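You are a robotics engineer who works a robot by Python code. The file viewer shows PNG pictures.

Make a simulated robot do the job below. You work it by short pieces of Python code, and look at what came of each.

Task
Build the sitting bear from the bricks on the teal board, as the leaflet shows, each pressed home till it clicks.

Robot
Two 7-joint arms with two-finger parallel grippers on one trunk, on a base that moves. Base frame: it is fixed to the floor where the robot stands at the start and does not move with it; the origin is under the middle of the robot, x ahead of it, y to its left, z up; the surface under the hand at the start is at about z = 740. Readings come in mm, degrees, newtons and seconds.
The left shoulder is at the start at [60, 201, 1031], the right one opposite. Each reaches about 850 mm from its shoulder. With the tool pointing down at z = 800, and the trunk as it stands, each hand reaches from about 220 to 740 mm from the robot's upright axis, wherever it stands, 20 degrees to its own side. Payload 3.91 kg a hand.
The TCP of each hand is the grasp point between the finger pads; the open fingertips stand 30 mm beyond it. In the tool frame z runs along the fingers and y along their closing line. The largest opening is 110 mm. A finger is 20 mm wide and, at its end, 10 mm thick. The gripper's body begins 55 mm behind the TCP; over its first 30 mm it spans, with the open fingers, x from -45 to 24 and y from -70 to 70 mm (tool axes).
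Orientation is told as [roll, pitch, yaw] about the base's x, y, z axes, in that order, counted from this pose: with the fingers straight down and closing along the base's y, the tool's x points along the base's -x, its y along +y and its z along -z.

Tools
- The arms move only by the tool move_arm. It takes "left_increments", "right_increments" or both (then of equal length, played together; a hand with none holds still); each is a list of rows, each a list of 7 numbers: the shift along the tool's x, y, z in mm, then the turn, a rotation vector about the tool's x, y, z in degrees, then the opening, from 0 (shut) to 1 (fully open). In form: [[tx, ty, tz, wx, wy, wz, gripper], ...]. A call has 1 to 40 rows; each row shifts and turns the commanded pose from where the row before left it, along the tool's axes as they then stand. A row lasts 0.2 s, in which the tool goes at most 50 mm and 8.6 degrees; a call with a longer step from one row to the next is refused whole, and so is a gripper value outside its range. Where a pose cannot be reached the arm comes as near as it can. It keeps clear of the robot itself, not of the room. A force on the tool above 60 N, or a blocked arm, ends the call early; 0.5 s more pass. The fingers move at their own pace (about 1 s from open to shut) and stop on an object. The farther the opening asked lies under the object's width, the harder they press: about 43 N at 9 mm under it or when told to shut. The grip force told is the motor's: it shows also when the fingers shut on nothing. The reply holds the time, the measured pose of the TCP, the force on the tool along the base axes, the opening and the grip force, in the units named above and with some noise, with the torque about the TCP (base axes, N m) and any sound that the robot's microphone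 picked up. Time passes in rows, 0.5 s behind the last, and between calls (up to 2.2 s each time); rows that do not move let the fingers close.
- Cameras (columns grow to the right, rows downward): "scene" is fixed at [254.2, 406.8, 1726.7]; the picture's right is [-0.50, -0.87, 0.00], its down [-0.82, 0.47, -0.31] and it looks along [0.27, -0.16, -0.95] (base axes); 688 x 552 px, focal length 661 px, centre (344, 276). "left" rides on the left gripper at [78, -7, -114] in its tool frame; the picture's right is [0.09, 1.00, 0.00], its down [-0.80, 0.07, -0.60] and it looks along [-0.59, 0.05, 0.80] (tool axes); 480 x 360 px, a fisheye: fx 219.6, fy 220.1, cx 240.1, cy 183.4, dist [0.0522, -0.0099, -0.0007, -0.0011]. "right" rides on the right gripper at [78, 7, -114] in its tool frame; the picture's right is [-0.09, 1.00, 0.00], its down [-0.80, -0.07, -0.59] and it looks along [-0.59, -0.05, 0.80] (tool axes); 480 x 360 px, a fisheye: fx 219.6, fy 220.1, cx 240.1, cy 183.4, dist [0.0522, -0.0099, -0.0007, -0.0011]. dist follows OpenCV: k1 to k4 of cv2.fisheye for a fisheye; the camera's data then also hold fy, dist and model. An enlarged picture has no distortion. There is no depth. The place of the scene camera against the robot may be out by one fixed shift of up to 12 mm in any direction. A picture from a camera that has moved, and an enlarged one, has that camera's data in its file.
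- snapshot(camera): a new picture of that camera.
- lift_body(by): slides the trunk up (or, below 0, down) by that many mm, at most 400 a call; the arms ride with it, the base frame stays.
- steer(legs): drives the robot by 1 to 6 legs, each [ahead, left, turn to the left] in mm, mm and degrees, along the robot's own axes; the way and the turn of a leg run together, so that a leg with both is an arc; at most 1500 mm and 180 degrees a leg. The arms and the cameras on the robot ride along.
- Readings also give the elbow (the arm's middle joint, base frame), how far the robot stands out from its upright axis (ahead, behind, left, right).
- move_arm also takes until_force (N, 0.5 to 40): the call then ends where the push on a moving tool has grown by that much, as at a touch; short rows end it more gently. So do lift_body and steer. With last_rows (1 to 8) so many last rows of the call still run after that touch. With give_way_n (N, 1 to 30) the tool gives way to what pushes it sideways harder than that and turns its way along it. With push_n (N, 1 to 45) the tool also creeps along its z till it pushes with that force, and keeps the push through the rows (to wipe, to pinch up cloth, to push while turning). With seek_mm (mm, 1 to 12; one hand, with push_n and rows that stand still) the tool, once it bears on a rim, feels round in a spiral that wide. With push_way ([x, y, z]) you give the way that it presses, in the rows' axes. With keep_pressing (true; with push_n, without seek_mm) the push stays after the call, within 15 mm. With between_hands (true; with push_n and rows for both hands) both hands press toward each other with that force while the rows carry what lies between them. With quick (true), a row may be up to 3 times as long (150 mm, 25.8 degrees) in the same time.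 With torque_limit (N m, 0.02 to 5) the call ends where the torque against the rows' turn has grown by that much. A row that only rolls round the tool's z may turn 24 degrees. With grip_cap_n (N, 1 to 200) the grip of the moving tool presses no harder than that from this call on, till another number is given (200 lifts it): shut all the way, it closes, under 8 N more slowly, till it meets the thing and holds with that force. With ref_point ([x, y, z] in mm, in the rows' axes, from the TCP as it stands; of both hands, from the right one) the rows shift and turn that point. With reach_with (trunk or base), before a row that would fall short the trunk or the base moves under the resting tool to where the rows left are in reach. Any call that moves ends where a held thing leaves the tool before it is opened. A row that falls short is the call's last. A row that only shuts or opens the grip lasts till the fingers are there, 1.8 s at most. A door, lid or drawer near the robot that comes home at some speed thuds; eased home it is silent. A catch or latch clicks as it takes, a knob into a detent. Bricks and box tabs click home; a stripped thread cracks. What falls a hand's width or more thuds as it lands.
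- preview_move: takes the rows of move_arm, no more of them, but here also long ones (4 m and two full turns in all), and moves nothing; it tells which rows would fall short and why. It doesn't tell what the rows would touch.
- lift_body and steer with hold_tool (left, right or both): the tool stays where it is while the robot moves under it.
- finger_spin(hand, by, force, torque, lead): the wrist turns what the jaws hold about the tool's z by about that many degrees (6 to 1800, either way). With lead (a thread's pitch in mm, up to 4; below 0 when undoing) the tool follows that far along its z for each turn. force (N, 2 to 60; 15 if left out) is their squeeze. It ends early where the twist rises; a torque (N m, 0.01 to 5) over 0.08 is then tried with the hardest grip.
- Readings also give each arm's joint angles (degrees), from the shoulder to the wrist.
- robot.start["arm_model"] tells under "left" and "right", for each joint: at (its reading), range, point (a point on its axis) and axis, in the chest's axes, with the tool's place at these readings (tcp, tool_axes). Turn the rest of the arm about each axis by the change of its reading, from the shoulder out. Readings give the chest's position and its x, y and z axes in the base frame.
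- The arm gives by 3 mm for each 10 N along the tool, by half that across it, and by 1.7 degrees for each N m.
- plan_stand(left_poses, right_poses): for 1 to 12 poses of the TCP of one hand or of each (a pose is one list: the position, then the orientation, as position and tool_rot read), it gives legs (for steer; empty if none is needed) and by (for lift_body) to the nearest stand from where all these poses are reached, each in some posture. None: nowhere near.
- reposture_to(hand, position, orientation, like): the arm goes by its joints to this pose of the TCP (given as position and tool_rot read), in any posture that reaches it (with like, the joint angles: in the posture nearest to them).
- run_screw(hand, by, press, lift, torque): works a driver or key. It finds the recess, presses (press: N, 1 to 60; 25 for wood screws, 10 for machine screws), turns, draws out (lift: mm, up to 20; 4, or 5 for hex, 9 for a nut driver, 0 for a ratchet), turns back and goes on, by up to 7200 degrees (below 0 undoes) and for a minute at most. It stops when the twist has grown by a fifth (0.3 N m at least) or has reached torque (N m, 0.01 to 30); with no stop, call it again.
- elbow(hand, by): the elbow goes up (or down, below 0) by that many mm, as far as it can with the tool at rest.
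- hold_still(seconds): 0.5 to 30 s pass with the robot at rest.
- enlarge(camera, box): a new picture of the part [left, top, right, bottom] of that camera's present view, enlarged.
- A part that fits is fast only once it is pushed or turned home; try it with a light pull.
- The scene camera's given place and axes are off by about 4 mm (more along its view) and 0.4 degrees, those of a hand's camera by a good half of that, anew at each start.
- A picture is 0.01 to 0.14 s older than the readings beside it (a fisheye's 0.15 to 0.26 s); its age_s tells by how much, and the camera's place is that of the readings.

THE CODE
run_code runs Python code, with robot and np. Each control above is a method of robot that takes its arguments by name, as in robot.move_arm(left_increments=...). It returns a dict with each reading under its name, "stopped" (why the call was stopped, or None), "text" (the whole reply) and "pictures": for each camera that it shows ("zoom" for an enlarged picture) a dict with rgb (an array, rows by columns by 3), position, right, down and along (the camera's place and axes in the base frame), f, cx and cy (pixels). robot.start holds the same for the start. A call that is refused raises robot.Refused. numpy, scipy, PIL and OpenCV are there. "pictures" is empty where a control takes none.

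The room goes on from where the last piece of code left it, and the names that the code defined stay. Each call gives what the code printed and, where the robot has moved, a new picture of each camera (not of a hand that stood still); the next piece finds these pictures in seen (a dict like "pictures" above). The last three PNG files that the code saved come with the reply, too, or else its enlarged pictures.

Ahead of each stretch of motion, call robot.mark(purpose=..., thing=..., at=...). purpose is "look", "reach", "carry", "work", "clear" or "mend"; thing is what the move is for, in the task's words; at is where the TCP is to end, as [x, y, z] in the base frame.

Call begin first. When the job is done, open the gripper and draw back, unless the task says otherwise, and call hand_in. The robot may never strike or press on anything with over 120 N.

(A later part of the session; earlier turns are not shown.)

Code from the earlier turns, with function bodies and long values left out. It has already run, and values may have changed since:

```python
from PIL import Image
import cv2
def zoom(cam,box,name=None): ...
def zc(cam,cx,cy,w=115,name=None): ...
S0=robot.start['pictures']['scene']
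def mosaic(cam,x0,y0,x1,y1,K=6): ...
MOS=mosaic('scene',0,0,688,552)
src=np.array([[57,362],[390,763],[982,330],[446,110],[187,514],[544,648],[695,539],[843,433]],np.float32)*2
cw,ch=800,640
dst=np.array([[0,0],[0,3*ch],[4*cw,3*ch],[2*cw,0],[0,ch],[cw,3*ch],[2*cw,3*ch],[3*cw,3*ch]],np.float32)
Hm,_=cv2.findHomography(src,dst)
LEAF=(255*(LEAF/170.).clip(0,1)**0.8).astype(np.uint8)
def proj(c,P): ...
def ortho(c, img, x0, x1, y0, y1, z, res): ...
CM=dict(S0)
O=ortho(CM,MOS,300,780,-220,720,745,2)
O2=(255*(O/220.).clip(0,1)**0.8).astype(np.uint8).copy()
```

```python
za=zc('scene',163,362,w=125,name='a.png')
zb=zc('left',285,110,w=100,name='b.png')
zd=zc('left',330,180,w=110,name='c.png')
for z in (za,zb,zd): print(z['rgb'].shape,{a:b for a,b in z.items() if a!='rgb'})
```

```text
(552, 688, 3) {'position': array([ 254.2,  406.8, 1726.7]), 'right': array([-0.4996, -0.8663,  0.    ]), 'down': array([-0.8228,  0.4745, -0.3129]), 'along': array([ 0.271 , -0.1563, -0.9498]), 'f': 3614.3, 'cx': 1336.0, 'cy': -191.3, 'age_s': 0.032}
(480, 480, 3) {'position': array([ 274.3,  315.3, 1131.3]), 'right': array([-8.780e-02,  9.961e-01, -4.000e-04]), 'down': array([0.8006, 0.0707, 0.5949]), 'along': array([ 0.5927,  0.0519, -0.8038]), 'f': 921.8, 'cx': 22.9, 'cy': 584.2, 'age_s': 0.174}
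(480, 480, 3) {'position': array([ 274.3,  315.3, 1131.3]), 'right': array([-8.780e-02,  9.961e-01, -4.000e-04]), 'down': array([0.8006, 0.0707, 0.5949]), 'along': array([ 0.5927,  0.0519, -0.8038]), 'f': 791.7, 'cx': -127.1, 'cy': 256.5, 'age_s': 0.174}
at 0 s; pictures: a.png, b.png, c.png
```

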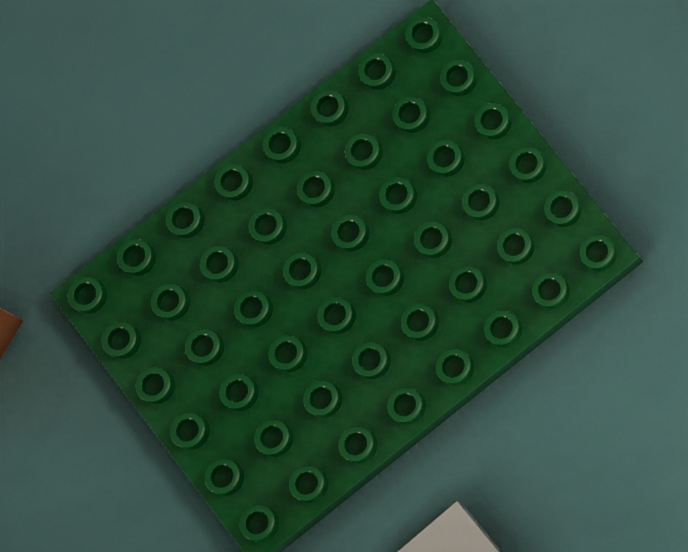

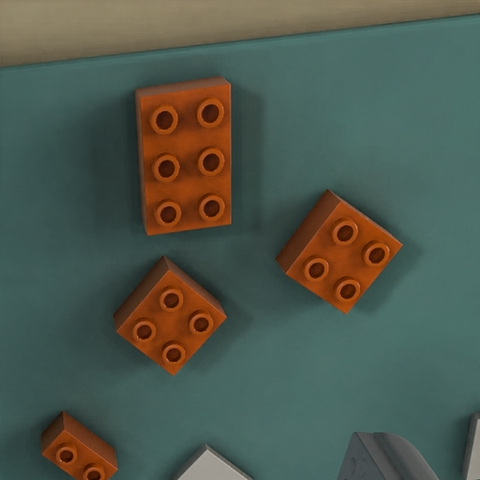

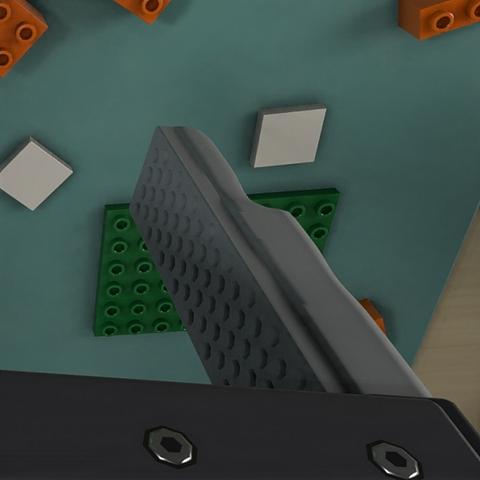

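```python
lib=r'''
import numpy as np, cv2
from PIL import Image
from scipy.spatial.transform import Rotation as Rot
from scipy.optimize import least_squares
from scipy import ndimage as ndi
G=dict(p=16.0,cl=0.1,ro=4.7,ri=3.0,sh=3.6,HB=19.2,HP=6.4)
def Rz(d): return Rot.from_euler('z',d,degrees=True).as_matrix()
R0=np.diag([-1.,1,-1])
def Rtool(rpy): return Rot.from_euler('xyz',rpy,degrees=True).as_matrix()@R0
def rpy_of(R): return Rot.from_matrix(R@R0.T).as_euler('xyz',degrees=True)
class Obj:
    def __init__(s,nx,ny,kind,t=(0,0,0),yaw=0,name=''):
        s.nx,s.ny,s.kind,s.name=nx,ny,kind,name; s.t=np.array(t,float); s.R=Rz(yaw)
    @property
    def h(s): return G['HB'] if s.kind=='b' else G['HP']
    @property
    def a(s): return s.nx*G['p']/2-G['cl']
    @property
    def b(s): return s.ny*G['p']/2-G['cl']
    @property
    def yaw(s): return np.degrees(np.arctan2(s.R[1,0],s.R[0,0]))
    def studs(s):
        if s.kind=='t': return np.zeros((0,2))
        return np.array([[(i-(s.nx-1)/2)*G['p'],(j-(s.ny-1)/2)*G['p']] for i in range(s.nx) for j in range(s.ny)])
    def copy(s):
        o=Obj(s.nx,s.ny,s.kind,s.t,0,s.name); o.R=s.R.copy(); return o
    def moved(s,R,t):
        o=s.copy(); o.t=R@s.t+t; o.R=R@s.R; return o
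    def __repr__(s): return '%s %dx%d%s t=%s rpy=%s'%(s.name,s.nx,s.ny,s.kind,np.round(s.t,2),np.round(Rot.from_matrix(s.R).as_euler('xyz',degrees=True),2))
def pj(c,P):
    d=np.asarray(P,float)-c['position']
    x=d@c['right'];y=d@c['down'];z=d@c['along']
    if c.get('model')=='fisheye':
        r=np.hypot(x,y);th=np.arctan2(r,z);k=c['dist']
        td=th*(1+k[0]*th**2+k[1]*th**4+k[2]*th**6+k[3]*th**8); s=td/np.maximum(r,1e-9)
        return np.stack([c['f']*x*s+c['cx']-.5,c['fy']*y*s+c['cy']-.5],-1)
    return np.stack([c['f']*x/z+c['cx']-.5,c['f']*y/z+c['cy']-.5],-1)
def ray(c,u,v):
    d=c['along']+c['right']*(u+.5-c['cx'])/c['f']+c['down']*(v+.5-c['cy'])/c['f']; return d/np.linalg.norm(d)
def onz(c,u,v,z):
    d=ray(c,u,v); return c['position']+d*(z-c['position'][2])/d[2]
def hitbox(P,C,R,t,lo,hi):
    p=(P-t)@R; c=(C-t)@R; d=c-p; d=np.where(np.abs(d)<1e-9,1e-9,d)
    t1=(lo-p)/d;t2=(hi-p)/d
    tn=np.minimum(t1,t2).max(1);tf=np.maximum(t1,t2).min(1)
    return (tn<tf)&(tf>0)&(tn<1)
def hitstuds(P,C,o,m):
    S=o.studs()
    if len(S)==0: return np.zeros(len(P),bool)
    p=(P-o.t)@o.R; c=(C-o.t)@o.R; d=c-p
    ta=np.maximum((o.h-p[:,2])/d[:,2],0); tb=(o.h+G['sh']-0.05-p[:,2])/d[:,2]
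    q=p[:,None,:2]-S[None]; dd=d[:,None,:2]
    ts=np.clip(-(q*dd).sum(-1)/np.maximum((dd*dd).sum(-1),1e-9),ta[:,None],np.maximum(tb,ta)[:,None])
    dist=np.linalg.norm(q+dd*ts[...,None],axis=-1)
    return ((dist<G['ro']+m).any(1))&(tb>ta)
# edge kinds: 0 top edge,1 vertical,2 bottom,3 stud outer,4 stud inner
def pts_from(o,K):
    k=K[:,0]; P=np.zeros((len(K),3))
    b=k<3
    P[b]=K[b,1:4]*[o.a,o.b,o.h]
    s=~b; r=np.where(k[s]==3,G['ro'],G['ri'])
    P[s,0]=K[s,1]*G['p']+r*np.cos(K[s,3]);P[s,1]=K[s,2]*G['p']+r*np.sin(K[s,3]);P[s,2]=o.h+G['sh']
    return P
def edges(o,C,occ=(),boxes=(),step=1.0,kinds=(0,1,2,3,4),nst=24):
    c=(C-o.t)@o.R; K=[];T=[]
    fx={1:c[0]>o.a+3,-1:c[0]<-o.a-3}; fy={1:c[1]>o.b+3,-1:c[1]<-o.b-3}
    def lin(L): 
        n=max(2,int((2*L-2)/step)); return np.linspace(-1+1/L,1-1/L,n)
    for sg in (1,-1):
        for u in lin(o.b):
            K.append([0,sg,u,1]);T.append([0,1,0])
            if fx[sg]: K.append([2,sg,u,0]);T.append([0,1,0])
        for u in lin(o.a):
            K.append([0,u,sg,1]);T.append([1,0,0])
            if fy[sg]: K.append([2,u,sg,0]);T.append([1,0,0])
        for s2 in (1,-1):
            if fx[sg] or fy[s2]:
                for u in lin(o.h/2): K.append([1,sg,s2,(u+1)/2]);T.append([0,0,1])
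    for S in o.studs()/G['p']:
        for an in np.arange(nst)*2*np.pi/nst:
            for k in (3,4): K.append([k,S[0],S[1],an]);T.append([-np.sin(an),np.cos(an),0])
    K=np.array(K,float);T=np.array(T,float)
    m=np.isin(K[:,0],kinds);K=K[m];T=T[m]
    P=pts_from(o,K)@o.R.T+o.t
    vis=~hitstuds(P,C,o,0.4)
    for q in occ:
        if q is o: continue
        vis&=~hitbox(P,C,q.R,q.t,np.array([-q.a-.6,-q.b-.6,-0.6]),np.array([q.a+.6,q.b+.6,q.h-0.05]))
        vis&=~hitstuds(P,C,q,0.4)
    for (R,t,lo,hi) in boxes: vis&=~hitbox(P,C,R,t,np.array(lo,float),np.array(hi,float))
    return K[vis],T[vis]
def prep(c,sig=0.8):
    if '_im' not in c:
        im=np.sqrt(c['rgb'].astype(np.float32)+4)*16
        c['_im']=cv2.GaussianBlur(im,(0,0),sig)
    return c['_im']
def search(c,P,Tw,rad,thr=1.0):
    im=prep(c); H,W=im.shape[:2]
    uv=pj(c,P); tn=pj(c,P+0.05*Tw)-uv; tn/=np.maximum(np.linalg.norm(tn,axis=1,keepdims=True),1e-9)
    n=np.stack([-tn[:,1],tn[:,0]],1)
    s=np.arange(-rad-1.5,rad+1.51,0.5)
    prof=0
    for off in (-1.5,0,1.5):
        q=(uv[:,None]+n[:,None]*s[None,:,None]+tn[:,None]*off).astype(np.float32)
        prof=prof+cv2.remap(im,q[...,0],q[...,1],cv2.INTER_CUBIC,borderMode=cv2.BORDER_REPLICATE)/3
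    g=np.linalg.norm(prof[:,2:]-prof[:,:-2],axis=-1); s=s[1:-1]
    pk=(g[:,1:-1]>=g[:,2:])&(g[:,1:-1]>=g[:,:-2])
    sc=np.where(pk,g[:,1:-1],0)*np.exp(-0.5*(s[1:-1]/(rad*0.9))**2)
    i=sc.argmax(1)+1; r=np.arange(len(i))
    a,b,d=g[r,i-1],g[r,i],g[r,i+1]
    off=s[i]+0.5*np.clip(0.5*(a-d)/np.minimum(a-2*b+d,-1e-6),-1,1)
    ok=(sc.max(1)>0)&(b>thr)&(uv[:,0]>3)&(uv[:,1]>3)&(uv[:,0]<W-4)&(uv[:,1]<H-4)
    return uv+n*off[:,None],n,np.where(ok,np.minimum(b/8,1.0),0)
def gather(objs,cams,radmm,occ=(),boxes=(),kinds=(0,1,2,3,4),nst=24):
    obs=[]
    for ci,c in enumerate(cams):
        for oi,o in enumerate(objs):
            K,T=edges(o,c['position'],list(objs)+list(occ),list(boxes)+list(c.get('boxes',[])),kinds=kinds,nst=nst)
            if len(K)==0: continue
            P=pts_from(o,K)@o.R.T+o.t
            ppm=c['f']/max((o.t-c['position'])@c['along'],10)
            q,n,w=search(c,P,T@o.R.T,max(radmm*ppm,1.5))
            m=w>0
            if m.sum(): obs.append(dict(ci=ci,oi=oi,K=K[m],q=q[m],n=n[m],w=w[m],ppm=ppm))
    return obs
def fit(objs,cams,dof='xyw',rads=(2,1.2,0.7,0.45,0.45),occ=(),boxes=(),kinds=(0,1,2,3,4),axes=None,nst=24,prior=None):
    """rigid fit of a group; dof letters x y z (shift) r p w (turn), along `axes`"""
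    single=isinstance(objs,Obj)
    objs=[objs.copy()] if single else [o.copy() for o in objs]
    A=np.eye(3) if axes is None else axes
    idx=['xyzrpw'.index(d) for d in dof]
    for rad in rads:
        obs=gather(objs,cams,rad,occ,boxes,kinds,nst)
        ctr=objs[0].t+objs[0].R[:,2]*objs[0].h
        for ob in obs: o=objs[ob['oi']]; ob['P']=pts_from(o,ob['K'])@o.R.T+o.t
        def tf(x):
            v=np.zeros(6);v[idx]=x; R=Rot.from_rotvec(A@np.radians(v[3:])).as_matrix()
            return R,ctr+A@v[:3]-R@ctr
        def res(x):
            R,t=tf(x)
            return np.concatenate([((pj(cams[ob['ci']],ob['P']@R.T+t)-ob['q'])*ob['n']).sum(1)/ob['ppm']*np.sqrt(ob['w']) for ob in obs])
        s=least_squares(res,np.zeros(len(idx)),loss='cauchy',f_scale=max(rad/4,0.1))
        R,t=tf(s.x); objs=[o.moved(R,t) for o in objs]
    r=res(s.x)
    info=dict(n=len(r),med=float(np.median(np.abs(r))),inl=float((np.abs(r)<0.2).mean()))
    return (objs[0] if single else objs),info
def draw(c,objs,occ=(),boxes=(),scale=1,gain=True):
    im=c['rgb']
    if gain: im=(255*(im/255.)**0.7).astype(np.uint8)
    im=cv2.resize(im,None,fx=scale,fy=scale,interpolation=cv2.INTER_CUBIC).copy()
    for o in objs:
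        K,T=edges(o,c['position'],list(objs)+list(occ),list(boxes)+list(c.get('boxes',[])),step=1.5,nst=16)
        if len(K)==0: continue
        uv=(pj(c,pts_from(o,K)@o.R.T+o.t)+.5)*scale-.5
        for u in uv:
            if abs(u).max()<5000: cv2.circle(im,(int(round(u[0]*16)),int(round(u[1]*16))),12,(0,255,255),-1,cv2.LINE_AA,4)
    return im
def sheet(ims,name,cols=3):
    h=max(i.shape[0] for i in ims);w=max(i.shape[1] for i in ims); rows=(len(ims)+cols-1)//cols
    out=np.zeros((rows*h,min(cols,len(ims))*w,3),np.uint8)
    for k,i in enumerate(ims): out[k//cols*h:k//cols*h+i.shape[0],k%cols*w:k%cols*w+i.shape[1]]=i
    Image.fromarray(out).save(name)
'''
open('lib.py','w').write(lib); exec(lib)
# rough poses from the top-down map (top-face centres at map px), yaw of the long axis
def m2(px,py,ztop,zb=742):
    P=np.array([780-py/2,720-px/2,745.]); C=S0['position']; P=C+(P-C)*(ztop-C[2])/(745-C[2]); return [P[0],P[1],zb]
def ang(p,q): return np.degrees(np.arctan2(-(q[0]-p[0]),-(q[1]-p[1])))
def mk(name,nx,ny,kind,p,q,c):
    o=Obj(nx,ny,kind,name=name); zt=742+o.h+(G['sh'] if kind!='t' else 0)
    o.t=np.array(m2(c[0],c[1],zt)); o.R=Rz(ang(p,q)); return o
def mid(a,b): return ((a[0]+b[0])/2,(a[1]+b[1])/2)
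B={}
for a in [('base',8,6,'p',(440,351),(217,392),mid((217,392),(470,511))),
 ('o24a',4,2,'b',(676,421),(664,323),mid((664,323),(708,417))),
 ('o24b',4,2,'b',(1439,630),(1356,574),mid((1356,574),(1420,657))),
 ('o24c',4,2,'b',(1516,55),(1419,36),mid((1419,36),(1510,87))),
 ('o24d',4,2,'b',(1620,603),(1685,529),mid((1595,582),(1685,529))),
 ('o22a',2,2,'b',(103,359),(130,342),mid((103,359),(149,369))),
 ('o22b',2,2,'b',(520,765),(549,779),mid((520,765),(535,809))),
 ('o22c',2,2,'b',(631,728),(648,699),(654,722)),
 ('o23a',3,2,'b',(797,193),(844,147),mid((844,147),(820,217))),
 ('o23b',3,2,'b',(657,881),(642,818),mid((642,818),(688,874))),
 ('o12a',2,1,'b',(212,789),(242,775),mid((212,789),(242,775))),
 ('o12b',2,1,'b',(699,578),(727,597),mid((699,578),(727,597))),
 ('o12c',2,1,'b',(903,441),(934,431),mid((903,441),(934,431))),
 ('o12d',2,1,'b',(1127,773),(1149,749),mid((1127,773),(1149,749))),
 ('w22',2,2,'b',(1665,376),(1694,390),mid((1665,376),(1680,419))),
 ('w23',3,2,'b',(1141,70),(1189,115),mid((1141,70),(1167,139))),
 ('op22',2,2,'p',(1163,256),(1189,276),mid((1163,256),(1169,301))),
 ('blue',4,2,'p',(1339,302),(1433,277),mid((1339,302),(1442,309))),
 ('k12a',2,1,'p',(973,104),(1000,121),mid((973,104),(1000,121))),
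 ('k12b',2,1,'p',(987,215),(1015,197),mid((987,215),(1015,197))),
 ('kt',2,1,'t',(1139,488),(1142,424),(1156,455)),
 ('wta',2,2,'t',(283,608),(345,596),mid((283,608),(358,657))),
 ('wtb',2,2,'t',(573,518),(626,550),mid((573,518),(594,603)))]:
    B[a[0]]=mk(*a)
SZ={}
ims=[]
for k,o in B.items():
    u=pj(S0,o.t+[0,0,o.h/2]); SZ[k]=zc('scene',u[0],u[1],w=114 if k!='base' else 134)
    B[k],inf=fit(o,[SZ[k]],'xyw',rads=(2,1.5,1,0.7,0.5))
    print(B[k],inf)
    im=draw(SZ[k],[B[k]]); u=pj(SZ[k],B[k].t+[0,0,o.h/2]).astype(int); u=np.clip(u,160,[688-160,552-160])
    ims.append(im[u[1]-160:u[1]+160,u[0]-160:u[0]+160])
sheet(ims,'a.png',6)
```

```text
base 8x6p t=[552.25 547.43 742.  ] rpy=[  0.     0.   100.48] {'n': 2951, 'med': 0.2300642902928073, 'inl': 0.4442561843442901}
o24a 4x2b t=[588.41 377.69 742.  ] rpy=[0.   0.   6.98] {'n': 705, 'med': 0.10064082653551511, 'inl': 0.8297872340425532}
o24b 4x2b t=[468.    33.62 742.  ] rpy=[ 0.    0.   56.27] {'n': 705, 'med': 0.12702830776359267, 'inl': 0.8014184397163121}
o24c 4x2b t=[739.55  -3.68 742.  ] rpy=[ 0.    0.   78.48] {'n': 702, 'med': 0.16232436702357209, 'inl': 0.6609686609686609}
o24d 4x2b t=[497.61 -89.15 742.  ] rpy=[  0.     0.   -40.26] {'n': 543, 'med': 0.12613214037618445, 'inl': 0.6721915285451197}
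o22a 2x2b t=[591.14 652.1  742.  ] rpy=[  0.     0.   -56.03] {'n': 370, 'med': 0.10803170062928523, 'inl': 0.8432432432432433}
o22b 2x2b t=[383.93 455.33 742.  ] rpy=[   0.      0.   -115.36] {'n': 417, 'med': 0.07424208798935755, 'inl': 0.947242206235012}
o22c 2x2b t=[415.83 393.55 742.  ] rpy=[  0.     0.   -31.69] {'n': 331, 'med': 0.08896931331795177, 'inl': 0.8036253776435045}
o23a 3x2b t=[680.44 306.37 742.  ] rpy=[  0.     0.   -45.69] {'n': 561, 'med': 0.09781069959570152, 'inl': 0.8538324420677362}
o23b 3x2b t=[355.18 388.   742.  ] rpy=[ 0.    0.   12.88] {'n': 554, 'med': 0.09458254175156927, 'inl': 0.7418772563176895}
o12a 2x1b t=[386.57 602.59 742.  ] rpy=[  0.    0.  -63.6] {'n': 272, 'med': 0.09490094219864303, 'inl': 0.8014705882352942}
o12b 2x1b t=[481.75 364.73 742.  ] rpy=[   0.     0.  -123.6] {'n': 272, 'med': 0.08721150685215984, 'inl': 0.8786764705882353}
o12c 2x1b t=[555.95 264.17 742.  ] rpy=[  0.     0.   -72.18] {'n': 273, 'med': 0.09057818337173369, 'inl': 0.7252747252747253}
o12d 2x1b t=[396.77 156.58 742.  ] rpy=[  0.     0.   -43.24] {'n': 271, 'med': 0.09864112841963271, 'inl': 0.8302583025830258}
w22 2x2b t=[ 574.69 -105.35  742.  ] rpy=[   0.      0.   -116.02] {'n': 417, 'med': 0.1314335466607079, 'inl': 0.7386091127098321}
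w23 3x2b t=[718.18 148.43 742.  ] rpy=[   0.      0.   -132.72] {'n': 558, 'med': 0.10657734287526938, 'inl': 0.8333333333333334}
op22 2x2p t=[638.17 139.14 742.  ] rpy=[   0.      0.   -127.91] {'n': 378, 'med': 0.09673790589152917, 'inl': 0.8994708994708994}
blue 4x2p t=[624.79  27.51 742.  ] rpy=[  0.     0.   -74.62] {'n': 665, 'med': 0.11095615075659984, 'inl': 0.7954887218045112}
k12a 2x1p t=[720.46 228.36 742.  ] rpy=[   0.      0.   -120.31] {'n': 233, 'med': 0.10934877925150108, 'inl': 0.7296137339055794}
k12b 2x1p t=[674.15 221.12 742.  ] rpy=[  0.     0.   -56.21] {'n': 233, 'med': 0.13556916523719523, 'inl': 0.648068669527897}
kt 2x1t t=[551.36 142.5  742.  ] rpy=[ 0.   0.  -3.2] {'n': 138, 'med': 0.10380113751004712, 'inl': 0.6376811594202898}
wta 2x2t t=[463.02 559.66 742.  ] rpy=[  0.     0.   -77.75] {'n': 186, 'med': 0.05231374097911295, 'inl': 0.9139784946236559}
wtb 2x2t t=[498.94 428.48 742.  ] rpy=[   0.     0.  -121.8] {'n': 185, 'med': 0.041189355472440625, 'inl': 0.9891891891891892}
at 0 s; pictures: a.png
```

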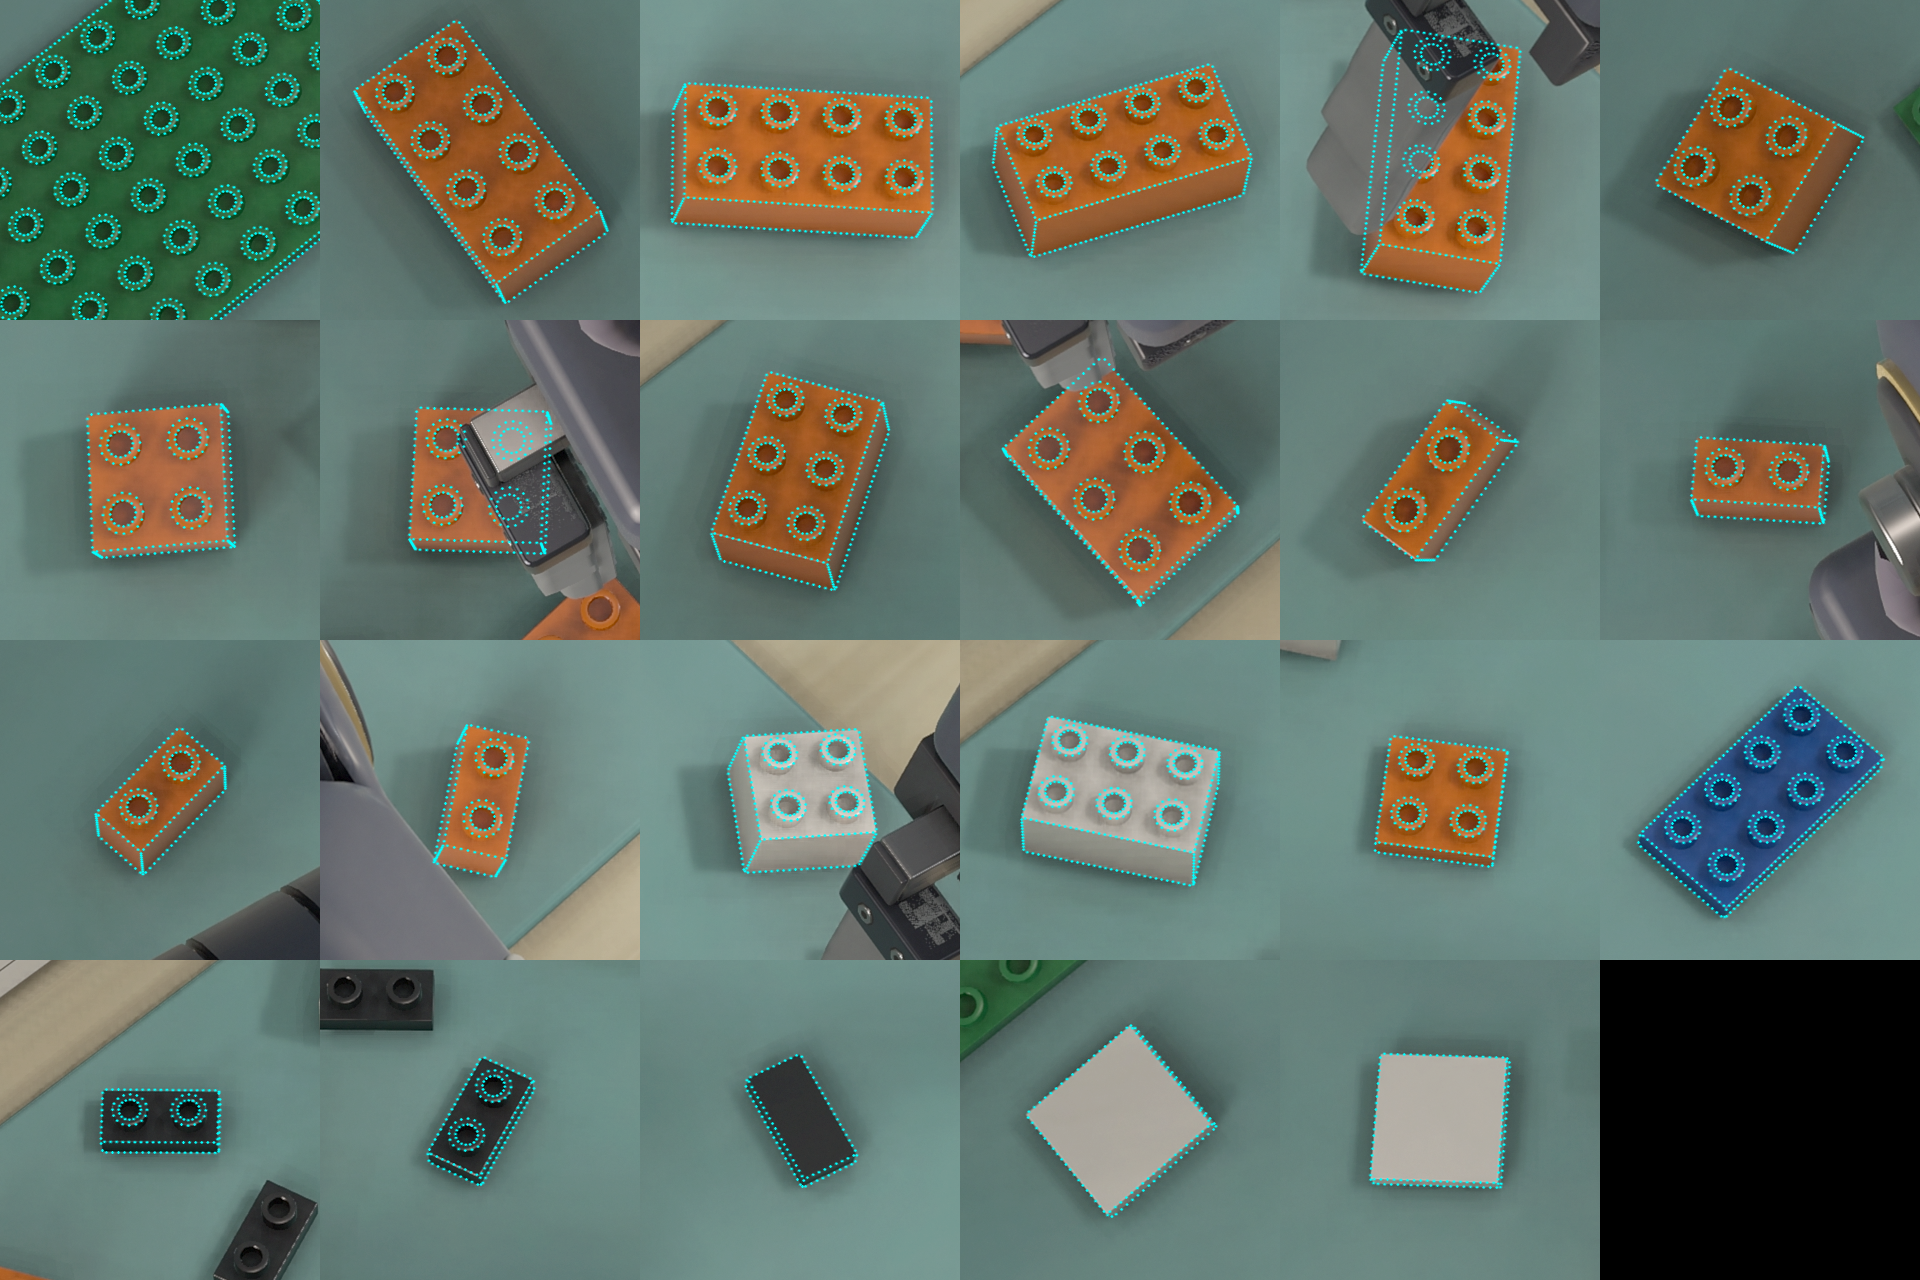

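```python
lib2=r'''
def toolpose(r,hand): return Rtool(r[hand+'_tool_rot']),np.array(r[hand+'_position'],float)
def gboxes(R,t,w):
    bs=[(R,t,(-47,-72,-150),(26,72,-53))]
    for s in (1,-1):
        for (z0,z1,th) in ((8,31,11.5),(-60,8,22)):
            y=sorted([s*(w/2-0.8),s*(w/2+th)]); bs.append((R,t,(-11.5,y[0],z0),(11.5,y[1],z1)))
    return bs
def corr(c,x):
    """camera corrected: shift x[:3] and turn x[3:] in its own axes"""
    A=np.stack([c['right'],c['down'],c['along']],1); U,_,V=np.linalg.svd(A); A=U@V
    A2=A@Rot.from_rotvec(np.radians(x[3:])).as_matrix()
    prep(c); d=dict(c); d['position']=c['position']+A@x[:3]; d['right'],d['down'],d['along']=A2.T
    return d
'''
open('lib2.py','w').write(lib2); exec(lib2)
st=robot.start
HZ={'left':{},'right':{}}
for hand in ('left','right'):
    c=st['pictures'][hand]; R,t=toolpose(st,hand); bx=gboxes(R,t,110)
    for k,o in B.items():
        P=o.t+[0,0,o.h]; u=pj(c,P)
        hid=any(hitbox(P[None],c['position'],b[0],b[1],np.array(b[2],float),np.array(b[3],float))[0] for b in bx)
        if (not hid or k=='base') and 40<u[0]<440 and 35<u[1]<320:
            w=60 if k!='base' else 80
            z=zoom(hand,[u[0]-w/2,u[1]-w/2,u[0]+w/2,u[1]+w/2]); z['boxes']=bx
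            HZ[hand][k]=z
ims=[]
for hand in HZ:
    for k,z in HZ[hand].items():
        ims.append(cv2.resize(draw(z,[B[k]]),(320,320)))
    print(hand,list(HZ[hand]))
sheet(ims,'a.png',6)
```

```text
left ['base', 'o24a', 'o24b', 'o24d', 'o22b', 'o22c', 'o23b', 'o12a', 'o12b', 'o12c', 'o12d', 'w22', 'wta', 'wtb']
right ['o24a', 'o24b', 'o24d', 'o12b', 'o12c', 'o12d', 'w22', 'blue', 'kt']
at 0 s; pictures: a.png
```

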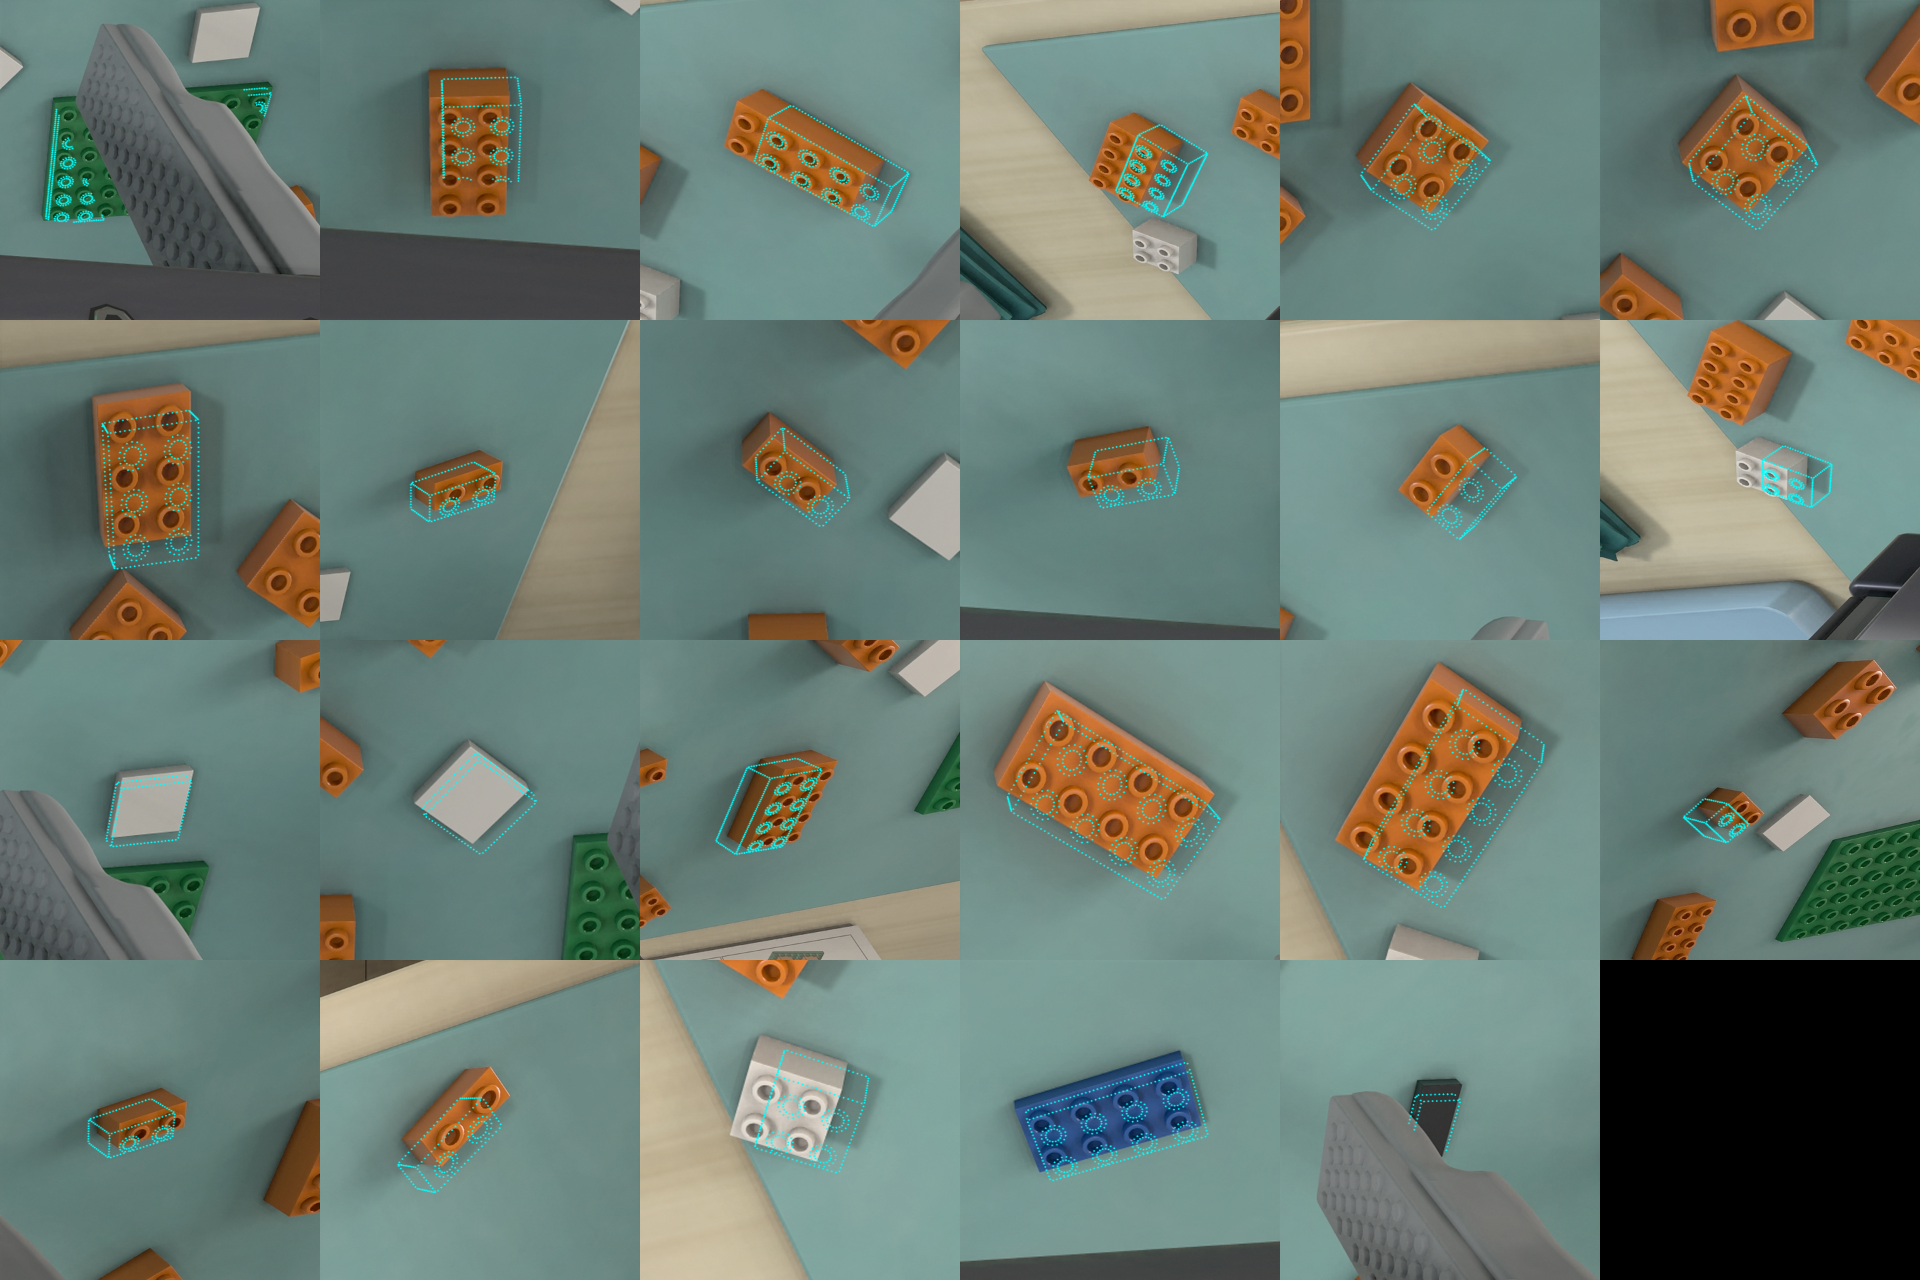

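```python
def hullc(c,o):
    P=np.array([[i*o.a,j*o.b,k*o.h] for i in(1,-1) for j in (1,-1) for k in (0,1)])@o.R.T+o.t
    h=cv2.convexHull(pj(c,P).astype(np.float32)); m=cv2.moments(h); return np.array([m['m10'],m['m01']])/m['m00']
def blob(c,o):
    im=cv2.GaussianBlur(c['rgb'],(0,0),1).astype(float); r,g,b=im[...,0],im[...,1],im[...,2]
    if o.name[0]=='o': m=(r>g*1.15)&(r>b*1.5)
    elif o.name[0]=='w': m=(r>g*0.95)&(r<b*1.22)
    else: m=(b>g*1.25)
    m=ndi.binary_fill_holes(ndi.binary_opening(m,iterations=2)); L,n=ndi.label(m)
    cs=np.array(ndi.center_of_mass(m,L,range(1,n+1)))[:,::-1]; ar=ndi.sum(m,L,range(1,n+1))
    d=np.linalg.norm(cs-hullc(c,o),axis=1)+1e4*(ar<800); return cs[d.argmin()]
items=[(h,k) for h in HZ for k in HZ[h] if k not in('base','kt')]
bl={hk:blob(HZ[hk[0]][hk[1]],B[hk[1]]) for hk in items}
names=list(B)
def place(x):
    sc=corr(SZ['base'],x[0:6]); A0=np.stack([S0['right'],S0['down'],S0['along']],1); A1=np.stack([sc['right'],sc['down'],sc['along']],1)
    out={}
    for k,o in B.items():
        d=A1@A0.T@(o.t+[0,0,o.h]-S0['position']); P=sc['position']+d*(x[18]+o.h-sc['position'][2])/d[2]
        q=o.copy(); q.t=P-[0,0,o.h]; out[k]=q
    return out
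sg=np.array([8,8,9,.3,.3,.3]+[2,2,2,.2,.2,.2]*2)
def res(x):
    Q=place(x); r=[]
    for h,k in items:
        c=corr(HZ[h][k],x[6:12] if h=='left' else x[12:18]); r+=list((hullc(c,Q[k])-bl[h,k])/2)
    return np.r_[r,x[:18]/sg]
s=least_squares(res,np.r_[np.zeros(18),745],loss='soft_l1',diff_step=None,x_scale=np.r_[sg,5],jac=lambda x:np.stack([(res(x+e*0.05)-res(x-e*0.05))/0.1 for e in np.eye(19)],1))
print(np.round(s.x,2)); print(np.round(s.fun[:-18]*2,1))
X0=s.x.copy(); B1=place(X0)
```

```text
[ 7.6600e+00 -1.8000e-01 -6.5400e+00 -1.9000e-01  2.2000e-01  7.0000e-02
 -1.0000e-01  3.1000e-01 -2.8000e-01  5.0000e-02 -1.0000e-02 -1.4000e-01
  3.7000e-01 -3.1000e-01  6.2000e-01  3.0000e-02 -1.4000e-01 -2.0000e-02
  7.5192e+02]
[-0.4  0.3 -0.8  0.1  0.1  0.1  1.1 -0.1  0.4  0.1  0.7 -0.2  1.  -0.3
  0.4  0.6  0.1  0.7 -0.1  0.8  0.7 -0.3 -2.3 -0.4 -2.4 -1.8 -0.9 -0.1
  0.3  0.   0.9  1.  -0.1 -0.5 -0.4 -0.2  0.7 -0.8 -0.4 -1.  -0.5  1. ]
at 0 s; pictures: none, as the robot has not moved
```

```python
gk=['p','cl','ro','ri','sh','HB','HP']
def gn(resf,x0,steps,iters=4,fs=0.15,npri=0):
    x=x0.copy()
    for it in range(iters):
        r=resf(x); J=np.stack([(resf(x+e*h)-r)/h for e,h in zip(np.eye(len(x)),steps)],1)
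        for k in range(6):
            rr=r if k==0 else r+J@dx
            w=1/(1+(rr/fs)**2)
            if npri: w[-npri:]=1
            Hs=J.T@(J*w[:,None]); dx=-np.linalg.solve(Hs+1e-9*np.eye(len(x)),J.T@(w*r))
        x+=dx
    return x,resf(x),Hs
views=[('scene',k,SZ[k]) for k in names]+[(h,k,HZ[h][k]) for h in HZ for k in HZ[h]]
ci={'scene':slice(0,6),'left':slice(6,12),'right':slice(12,18)}
x=np.r_[X0,[G[k] for k in gk],np.concatenate([[*B1[k].t[:2],B1[k].yaw] for k in names])]
def unpack(x):
    for i,k in enumerate(gk): G[k]=x[19+i]
    Q={}
    for i,k in enumerate(names):
        o=B[k].copy(); v=x[26+3*i:29+3*i]; o.t=np.array([v[0],v[1],x[18]]); o.R=Rz(v[2]); Q[k]=o
    return Q
import time; t0=time.time()
for rad in (1.5,1.0,0.7,0.5):
    Q=unpack(x); OB=[]
    for h,k,z in views:
        ob=gather([Q[k]],[corr(z,x[ci[h]])],rad,nst=16)
        if ob: OB.append((h,k,z,ob[0]))
    def resf(x):
        Q=unpack(x); r=[]
        for h,k,z,ob in OB:
            o=Q[k]; r.append(((pj(corr(z,x[ci[h]]),pts_from(o,ob['K'])@o.R.T+o.t)-ob['q'])*ob['n']).sum(1)/ob['ppm']*np.sqrt(ob['w']))
        return np.r_[np.concatenate(r),x[:18]/sg*0.5]
    x,r,Hs=gn(resf,x,np.full(len(x),1e-3),iters=1,fs=max(rad/4,0.1),npri=18)
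    print(rad,np.median(abs(r)),np.round(x[:19],2),dict(zip(gk,np.round(x[19:26],3))),time.time()-t0)
XB=x.copy(); B2=unpack(XB)
for o in B2.values(): print(o)
sheet([draw(corr(HZ[h][k],XB[ci[h]]),[B2[k]],scale=2)[150:810,150:810] for h,k in [('right','o24b'),('right','w22'),('right','blue'),('left','o22b'),('left','o23b'),('left','wtb')]],'a.png',3)
```

```text
1.5 0.06494925240151057 [ 3.150e+00 -2.620e+00 -3.770e+00 -4.000e-01  5.600e-01 -1.000e-02
 -1.700e-01  3.900e-01 -3.400e-01  2.600e-01 -7.000e-02 -1.500e-01
  3.700e-01 -5.500e-01  5.000e-01  2.200e-01 -1.300e-01 -9.000e-02
  7.523e+02] {'p': np.float64(15.962), 'cl': np.float64(0.244), 'ro': np.float64(4.56), 'ri': np.float64(2.905), 'sh': np.float64(4.161), 'HB': np.float64(18.744), 'HP': np.float64(5.723)} 2.932372808456421
1.0 0.05485578763914553 [ 3.0000e+00 -2.5100e+00 -3.7500e+00 -4.0000e-01  5.7000e-01 -1.0000e-02
 -1.8000e-01  3.9000e-01 -3.2000e-01  2.7000e-01 -7.0000e-02 -1.5000e-01
  3.6000e-01 -5.5000e-01  4.8000e-01  2.3000e-01 -1.3000e-01 -9.0000e-02
  7.5218e+02] {'p': np.float64(15.966), 'cl': np.float64(0.25), 'ro': np.float64(4.588), 'ri': np.float64(2.908), 'sh': np.float64(4.188), 'HB': np.float64(18.739), 'HP': np.float64(5.743)} 5.859052419662476
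0.7 0.05319399884497611 [ 3.1100e+00 -2.4100e+00 -3.8500e+00 -4.0000e-01  5.6000e-01 -1.0000e-02
 -1.8000e-01  4.0000e-01 -3.2000e-01  2.7000e-01 -7.0000e-02 -1.5000e-01
  3.6000e-01 -5.6000e-01  4.9000e-01  2.2000e-01 -1.4000e-01 -9.0000e-02
  7.5212e+02] {'p': np.float64(15.969), 'cl': np.float64(0.246), 'ro': np.float64(4.59), 'ri': np.float64(2.91), 'sh': np.float64(4.198), 'HB': np.float64(18.727), 'HP': np.float64(5.744)} 8.2817542552948
0.5 0.05164649565685888 [ 3.2700e+00 -2.2600e+00 -3.9800e+00 -3.8000e-01  5.4000e-01 -1.0000e-02
 -1.8000e-01  4.2000e-01 -3.1000e-01  2.6000e-01 -6.0000e-02 -1.5000e-01
  3.7000e-01 -5.7000e-01  4.9000e-01  2.1000e-01 -1.4000e-01 -9.0000e-02
  7.5212e+02] {'p': np.float64(15.972), 'cl': np.float64(0.242), 'ro': np.float64(4.591), 'ri': np.float64(2.912), 'sh': np.float64(4.195), 'HB': np.float64(18.718), 'HP': np.float64(5.75)} 11.002515077590942
base 8x6p t=[539.14 537.73 752.12] rpy=[  0.     0.   100.32]
o24a 4x2b t=[574.47 369.44 752.12] rpy=[0.   0.   6.77]
o24b 4x2b t=[454.85  27.76 752.12] rpy=[ 0.    0.   56.35]
o24c 4x2b t=[723.31  -9.01 752.12] rpy=[ 0.    0.   78.59]
o24d 4x2b t=[483.9  -94.59 752.12] rpy=[  0.     0.   -40.37]
o22a 2x2b t=[577.58 641.   752.12] rpy=[  0.    0.  -56.3]
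o22b 2x2b t=[372.33 447.   752.12] rpy=[   0.      0.   -115.47]
o22c 2x2b t=[403.8  385.61 752.12] rpy=[  0.     0.   -32.07]
o23a 3x2b t=[665.22 298.58 752.12] rpy=[  0.    0.  -45.8]
o23b 3x2b t=[343.62 380.22 752.12] rpy=[ 0.    0.   12.82]
o12a 2x1b t=[375.31 593.1  752.12] rpy=[  0.     0.   -63.88]
o12b 2x1b t=[469.05 356.79 752.12] rpy=[   0.      0.   -123.55]
o12c 2x1b t=[542.28 256.86 752.12] rpy=[  0.     0.   -72.23]
o12d 2x1b t=[384.39 150.09 752.12] rpy=[  0.     0.   -43.22]
w22 2x2b t=[ 560.36 -110.46  752.12] rpy=[   0.      0.   -115.86]
w23 3x2b t=[702.35 141.92 752.12] rpy=[   0.      0.   -132.72]
op22 2x2p t=[623.35 132.6  752.12] rpy=[   0.      0.   -128.05]
blue 4x2p t=[610.01  21.77 752.12] rpy=[  0.    0.  -74.7]
k12a 2x1p t=[704.58 221.14 752.12] rpy=[   0.      0.   -120.53]
k12b 2x1p t=[658.85 214.05 752.12] rpy=[  0.     0.   -56.68]
kt 2x1t t=[537.65 135.95 752.12] rpy=[ 0.    0.   -3.16]
wta 2x2t t=[450.9  550.28 752.12] rpy=[  0.     0.   -77.97]
wtb 2x2t t=[486.16 419.97 752.12] rpy=[   0.      0.   -121.91]
at 0 s; pictures: a.png
```

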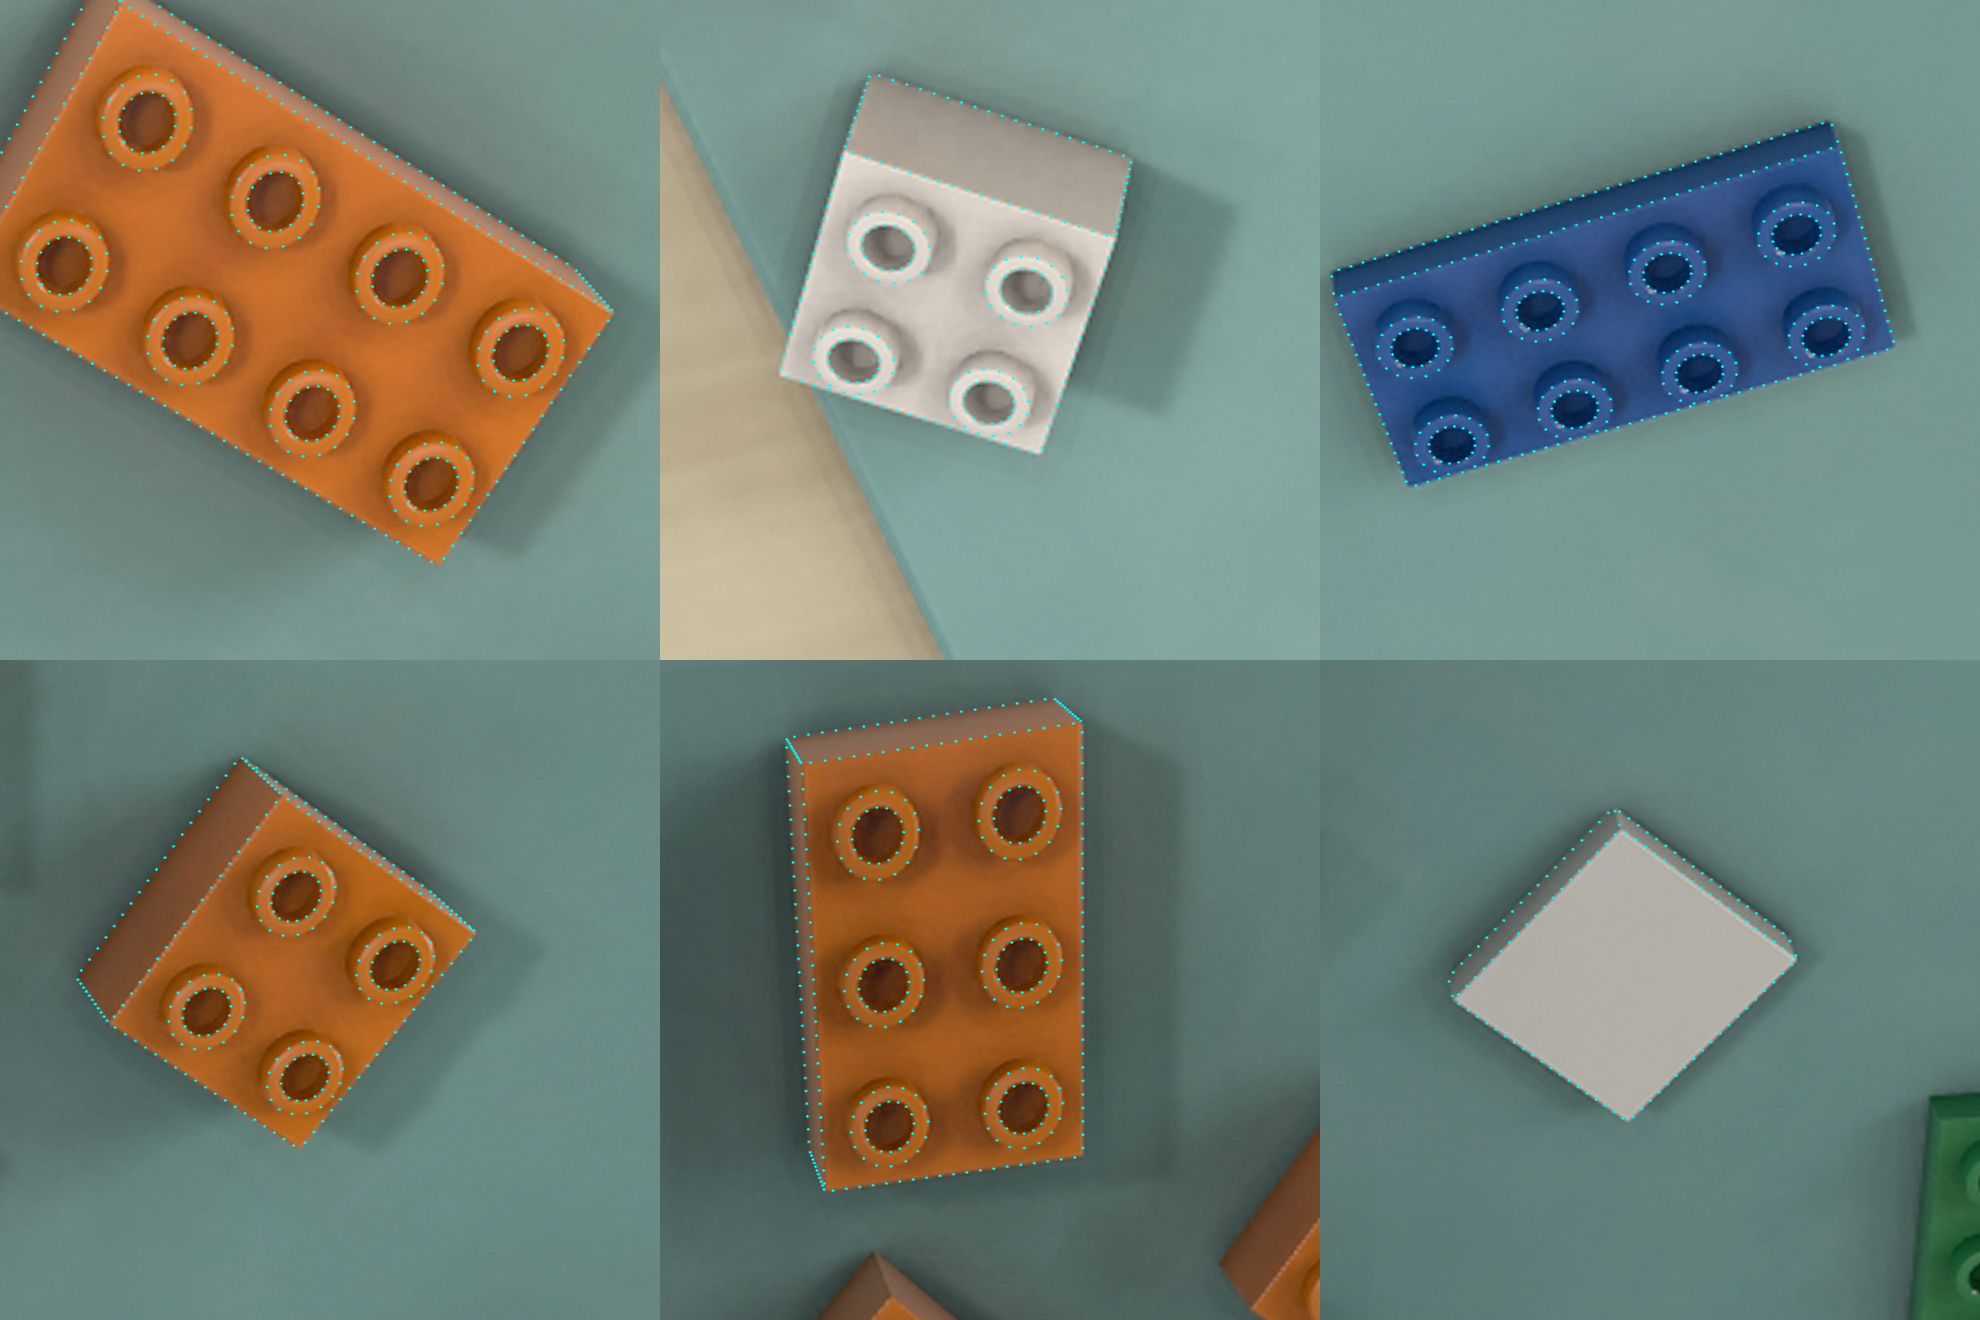

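```python
Image.fromarray((255*(cv2.resize(MOS,(1376,1104),interpolation=cv2.INTER_AREA)/255.)**0.7).astype(np.uint8)).save('a.png')
for h,n in (('left','b.png'),('right','c.png')):
    im=st['pictures'][h]['rgb']; Image.fromarray((255*(cv2.resize(im,None,fx=2.5,fy=2.5,interpolation=cv2.INTER_CUBIC)/255.)**0.65).astype(np.uint8)).save(n)
```

```text
at 0 s; pictures: a.png, b.png, c.png
```

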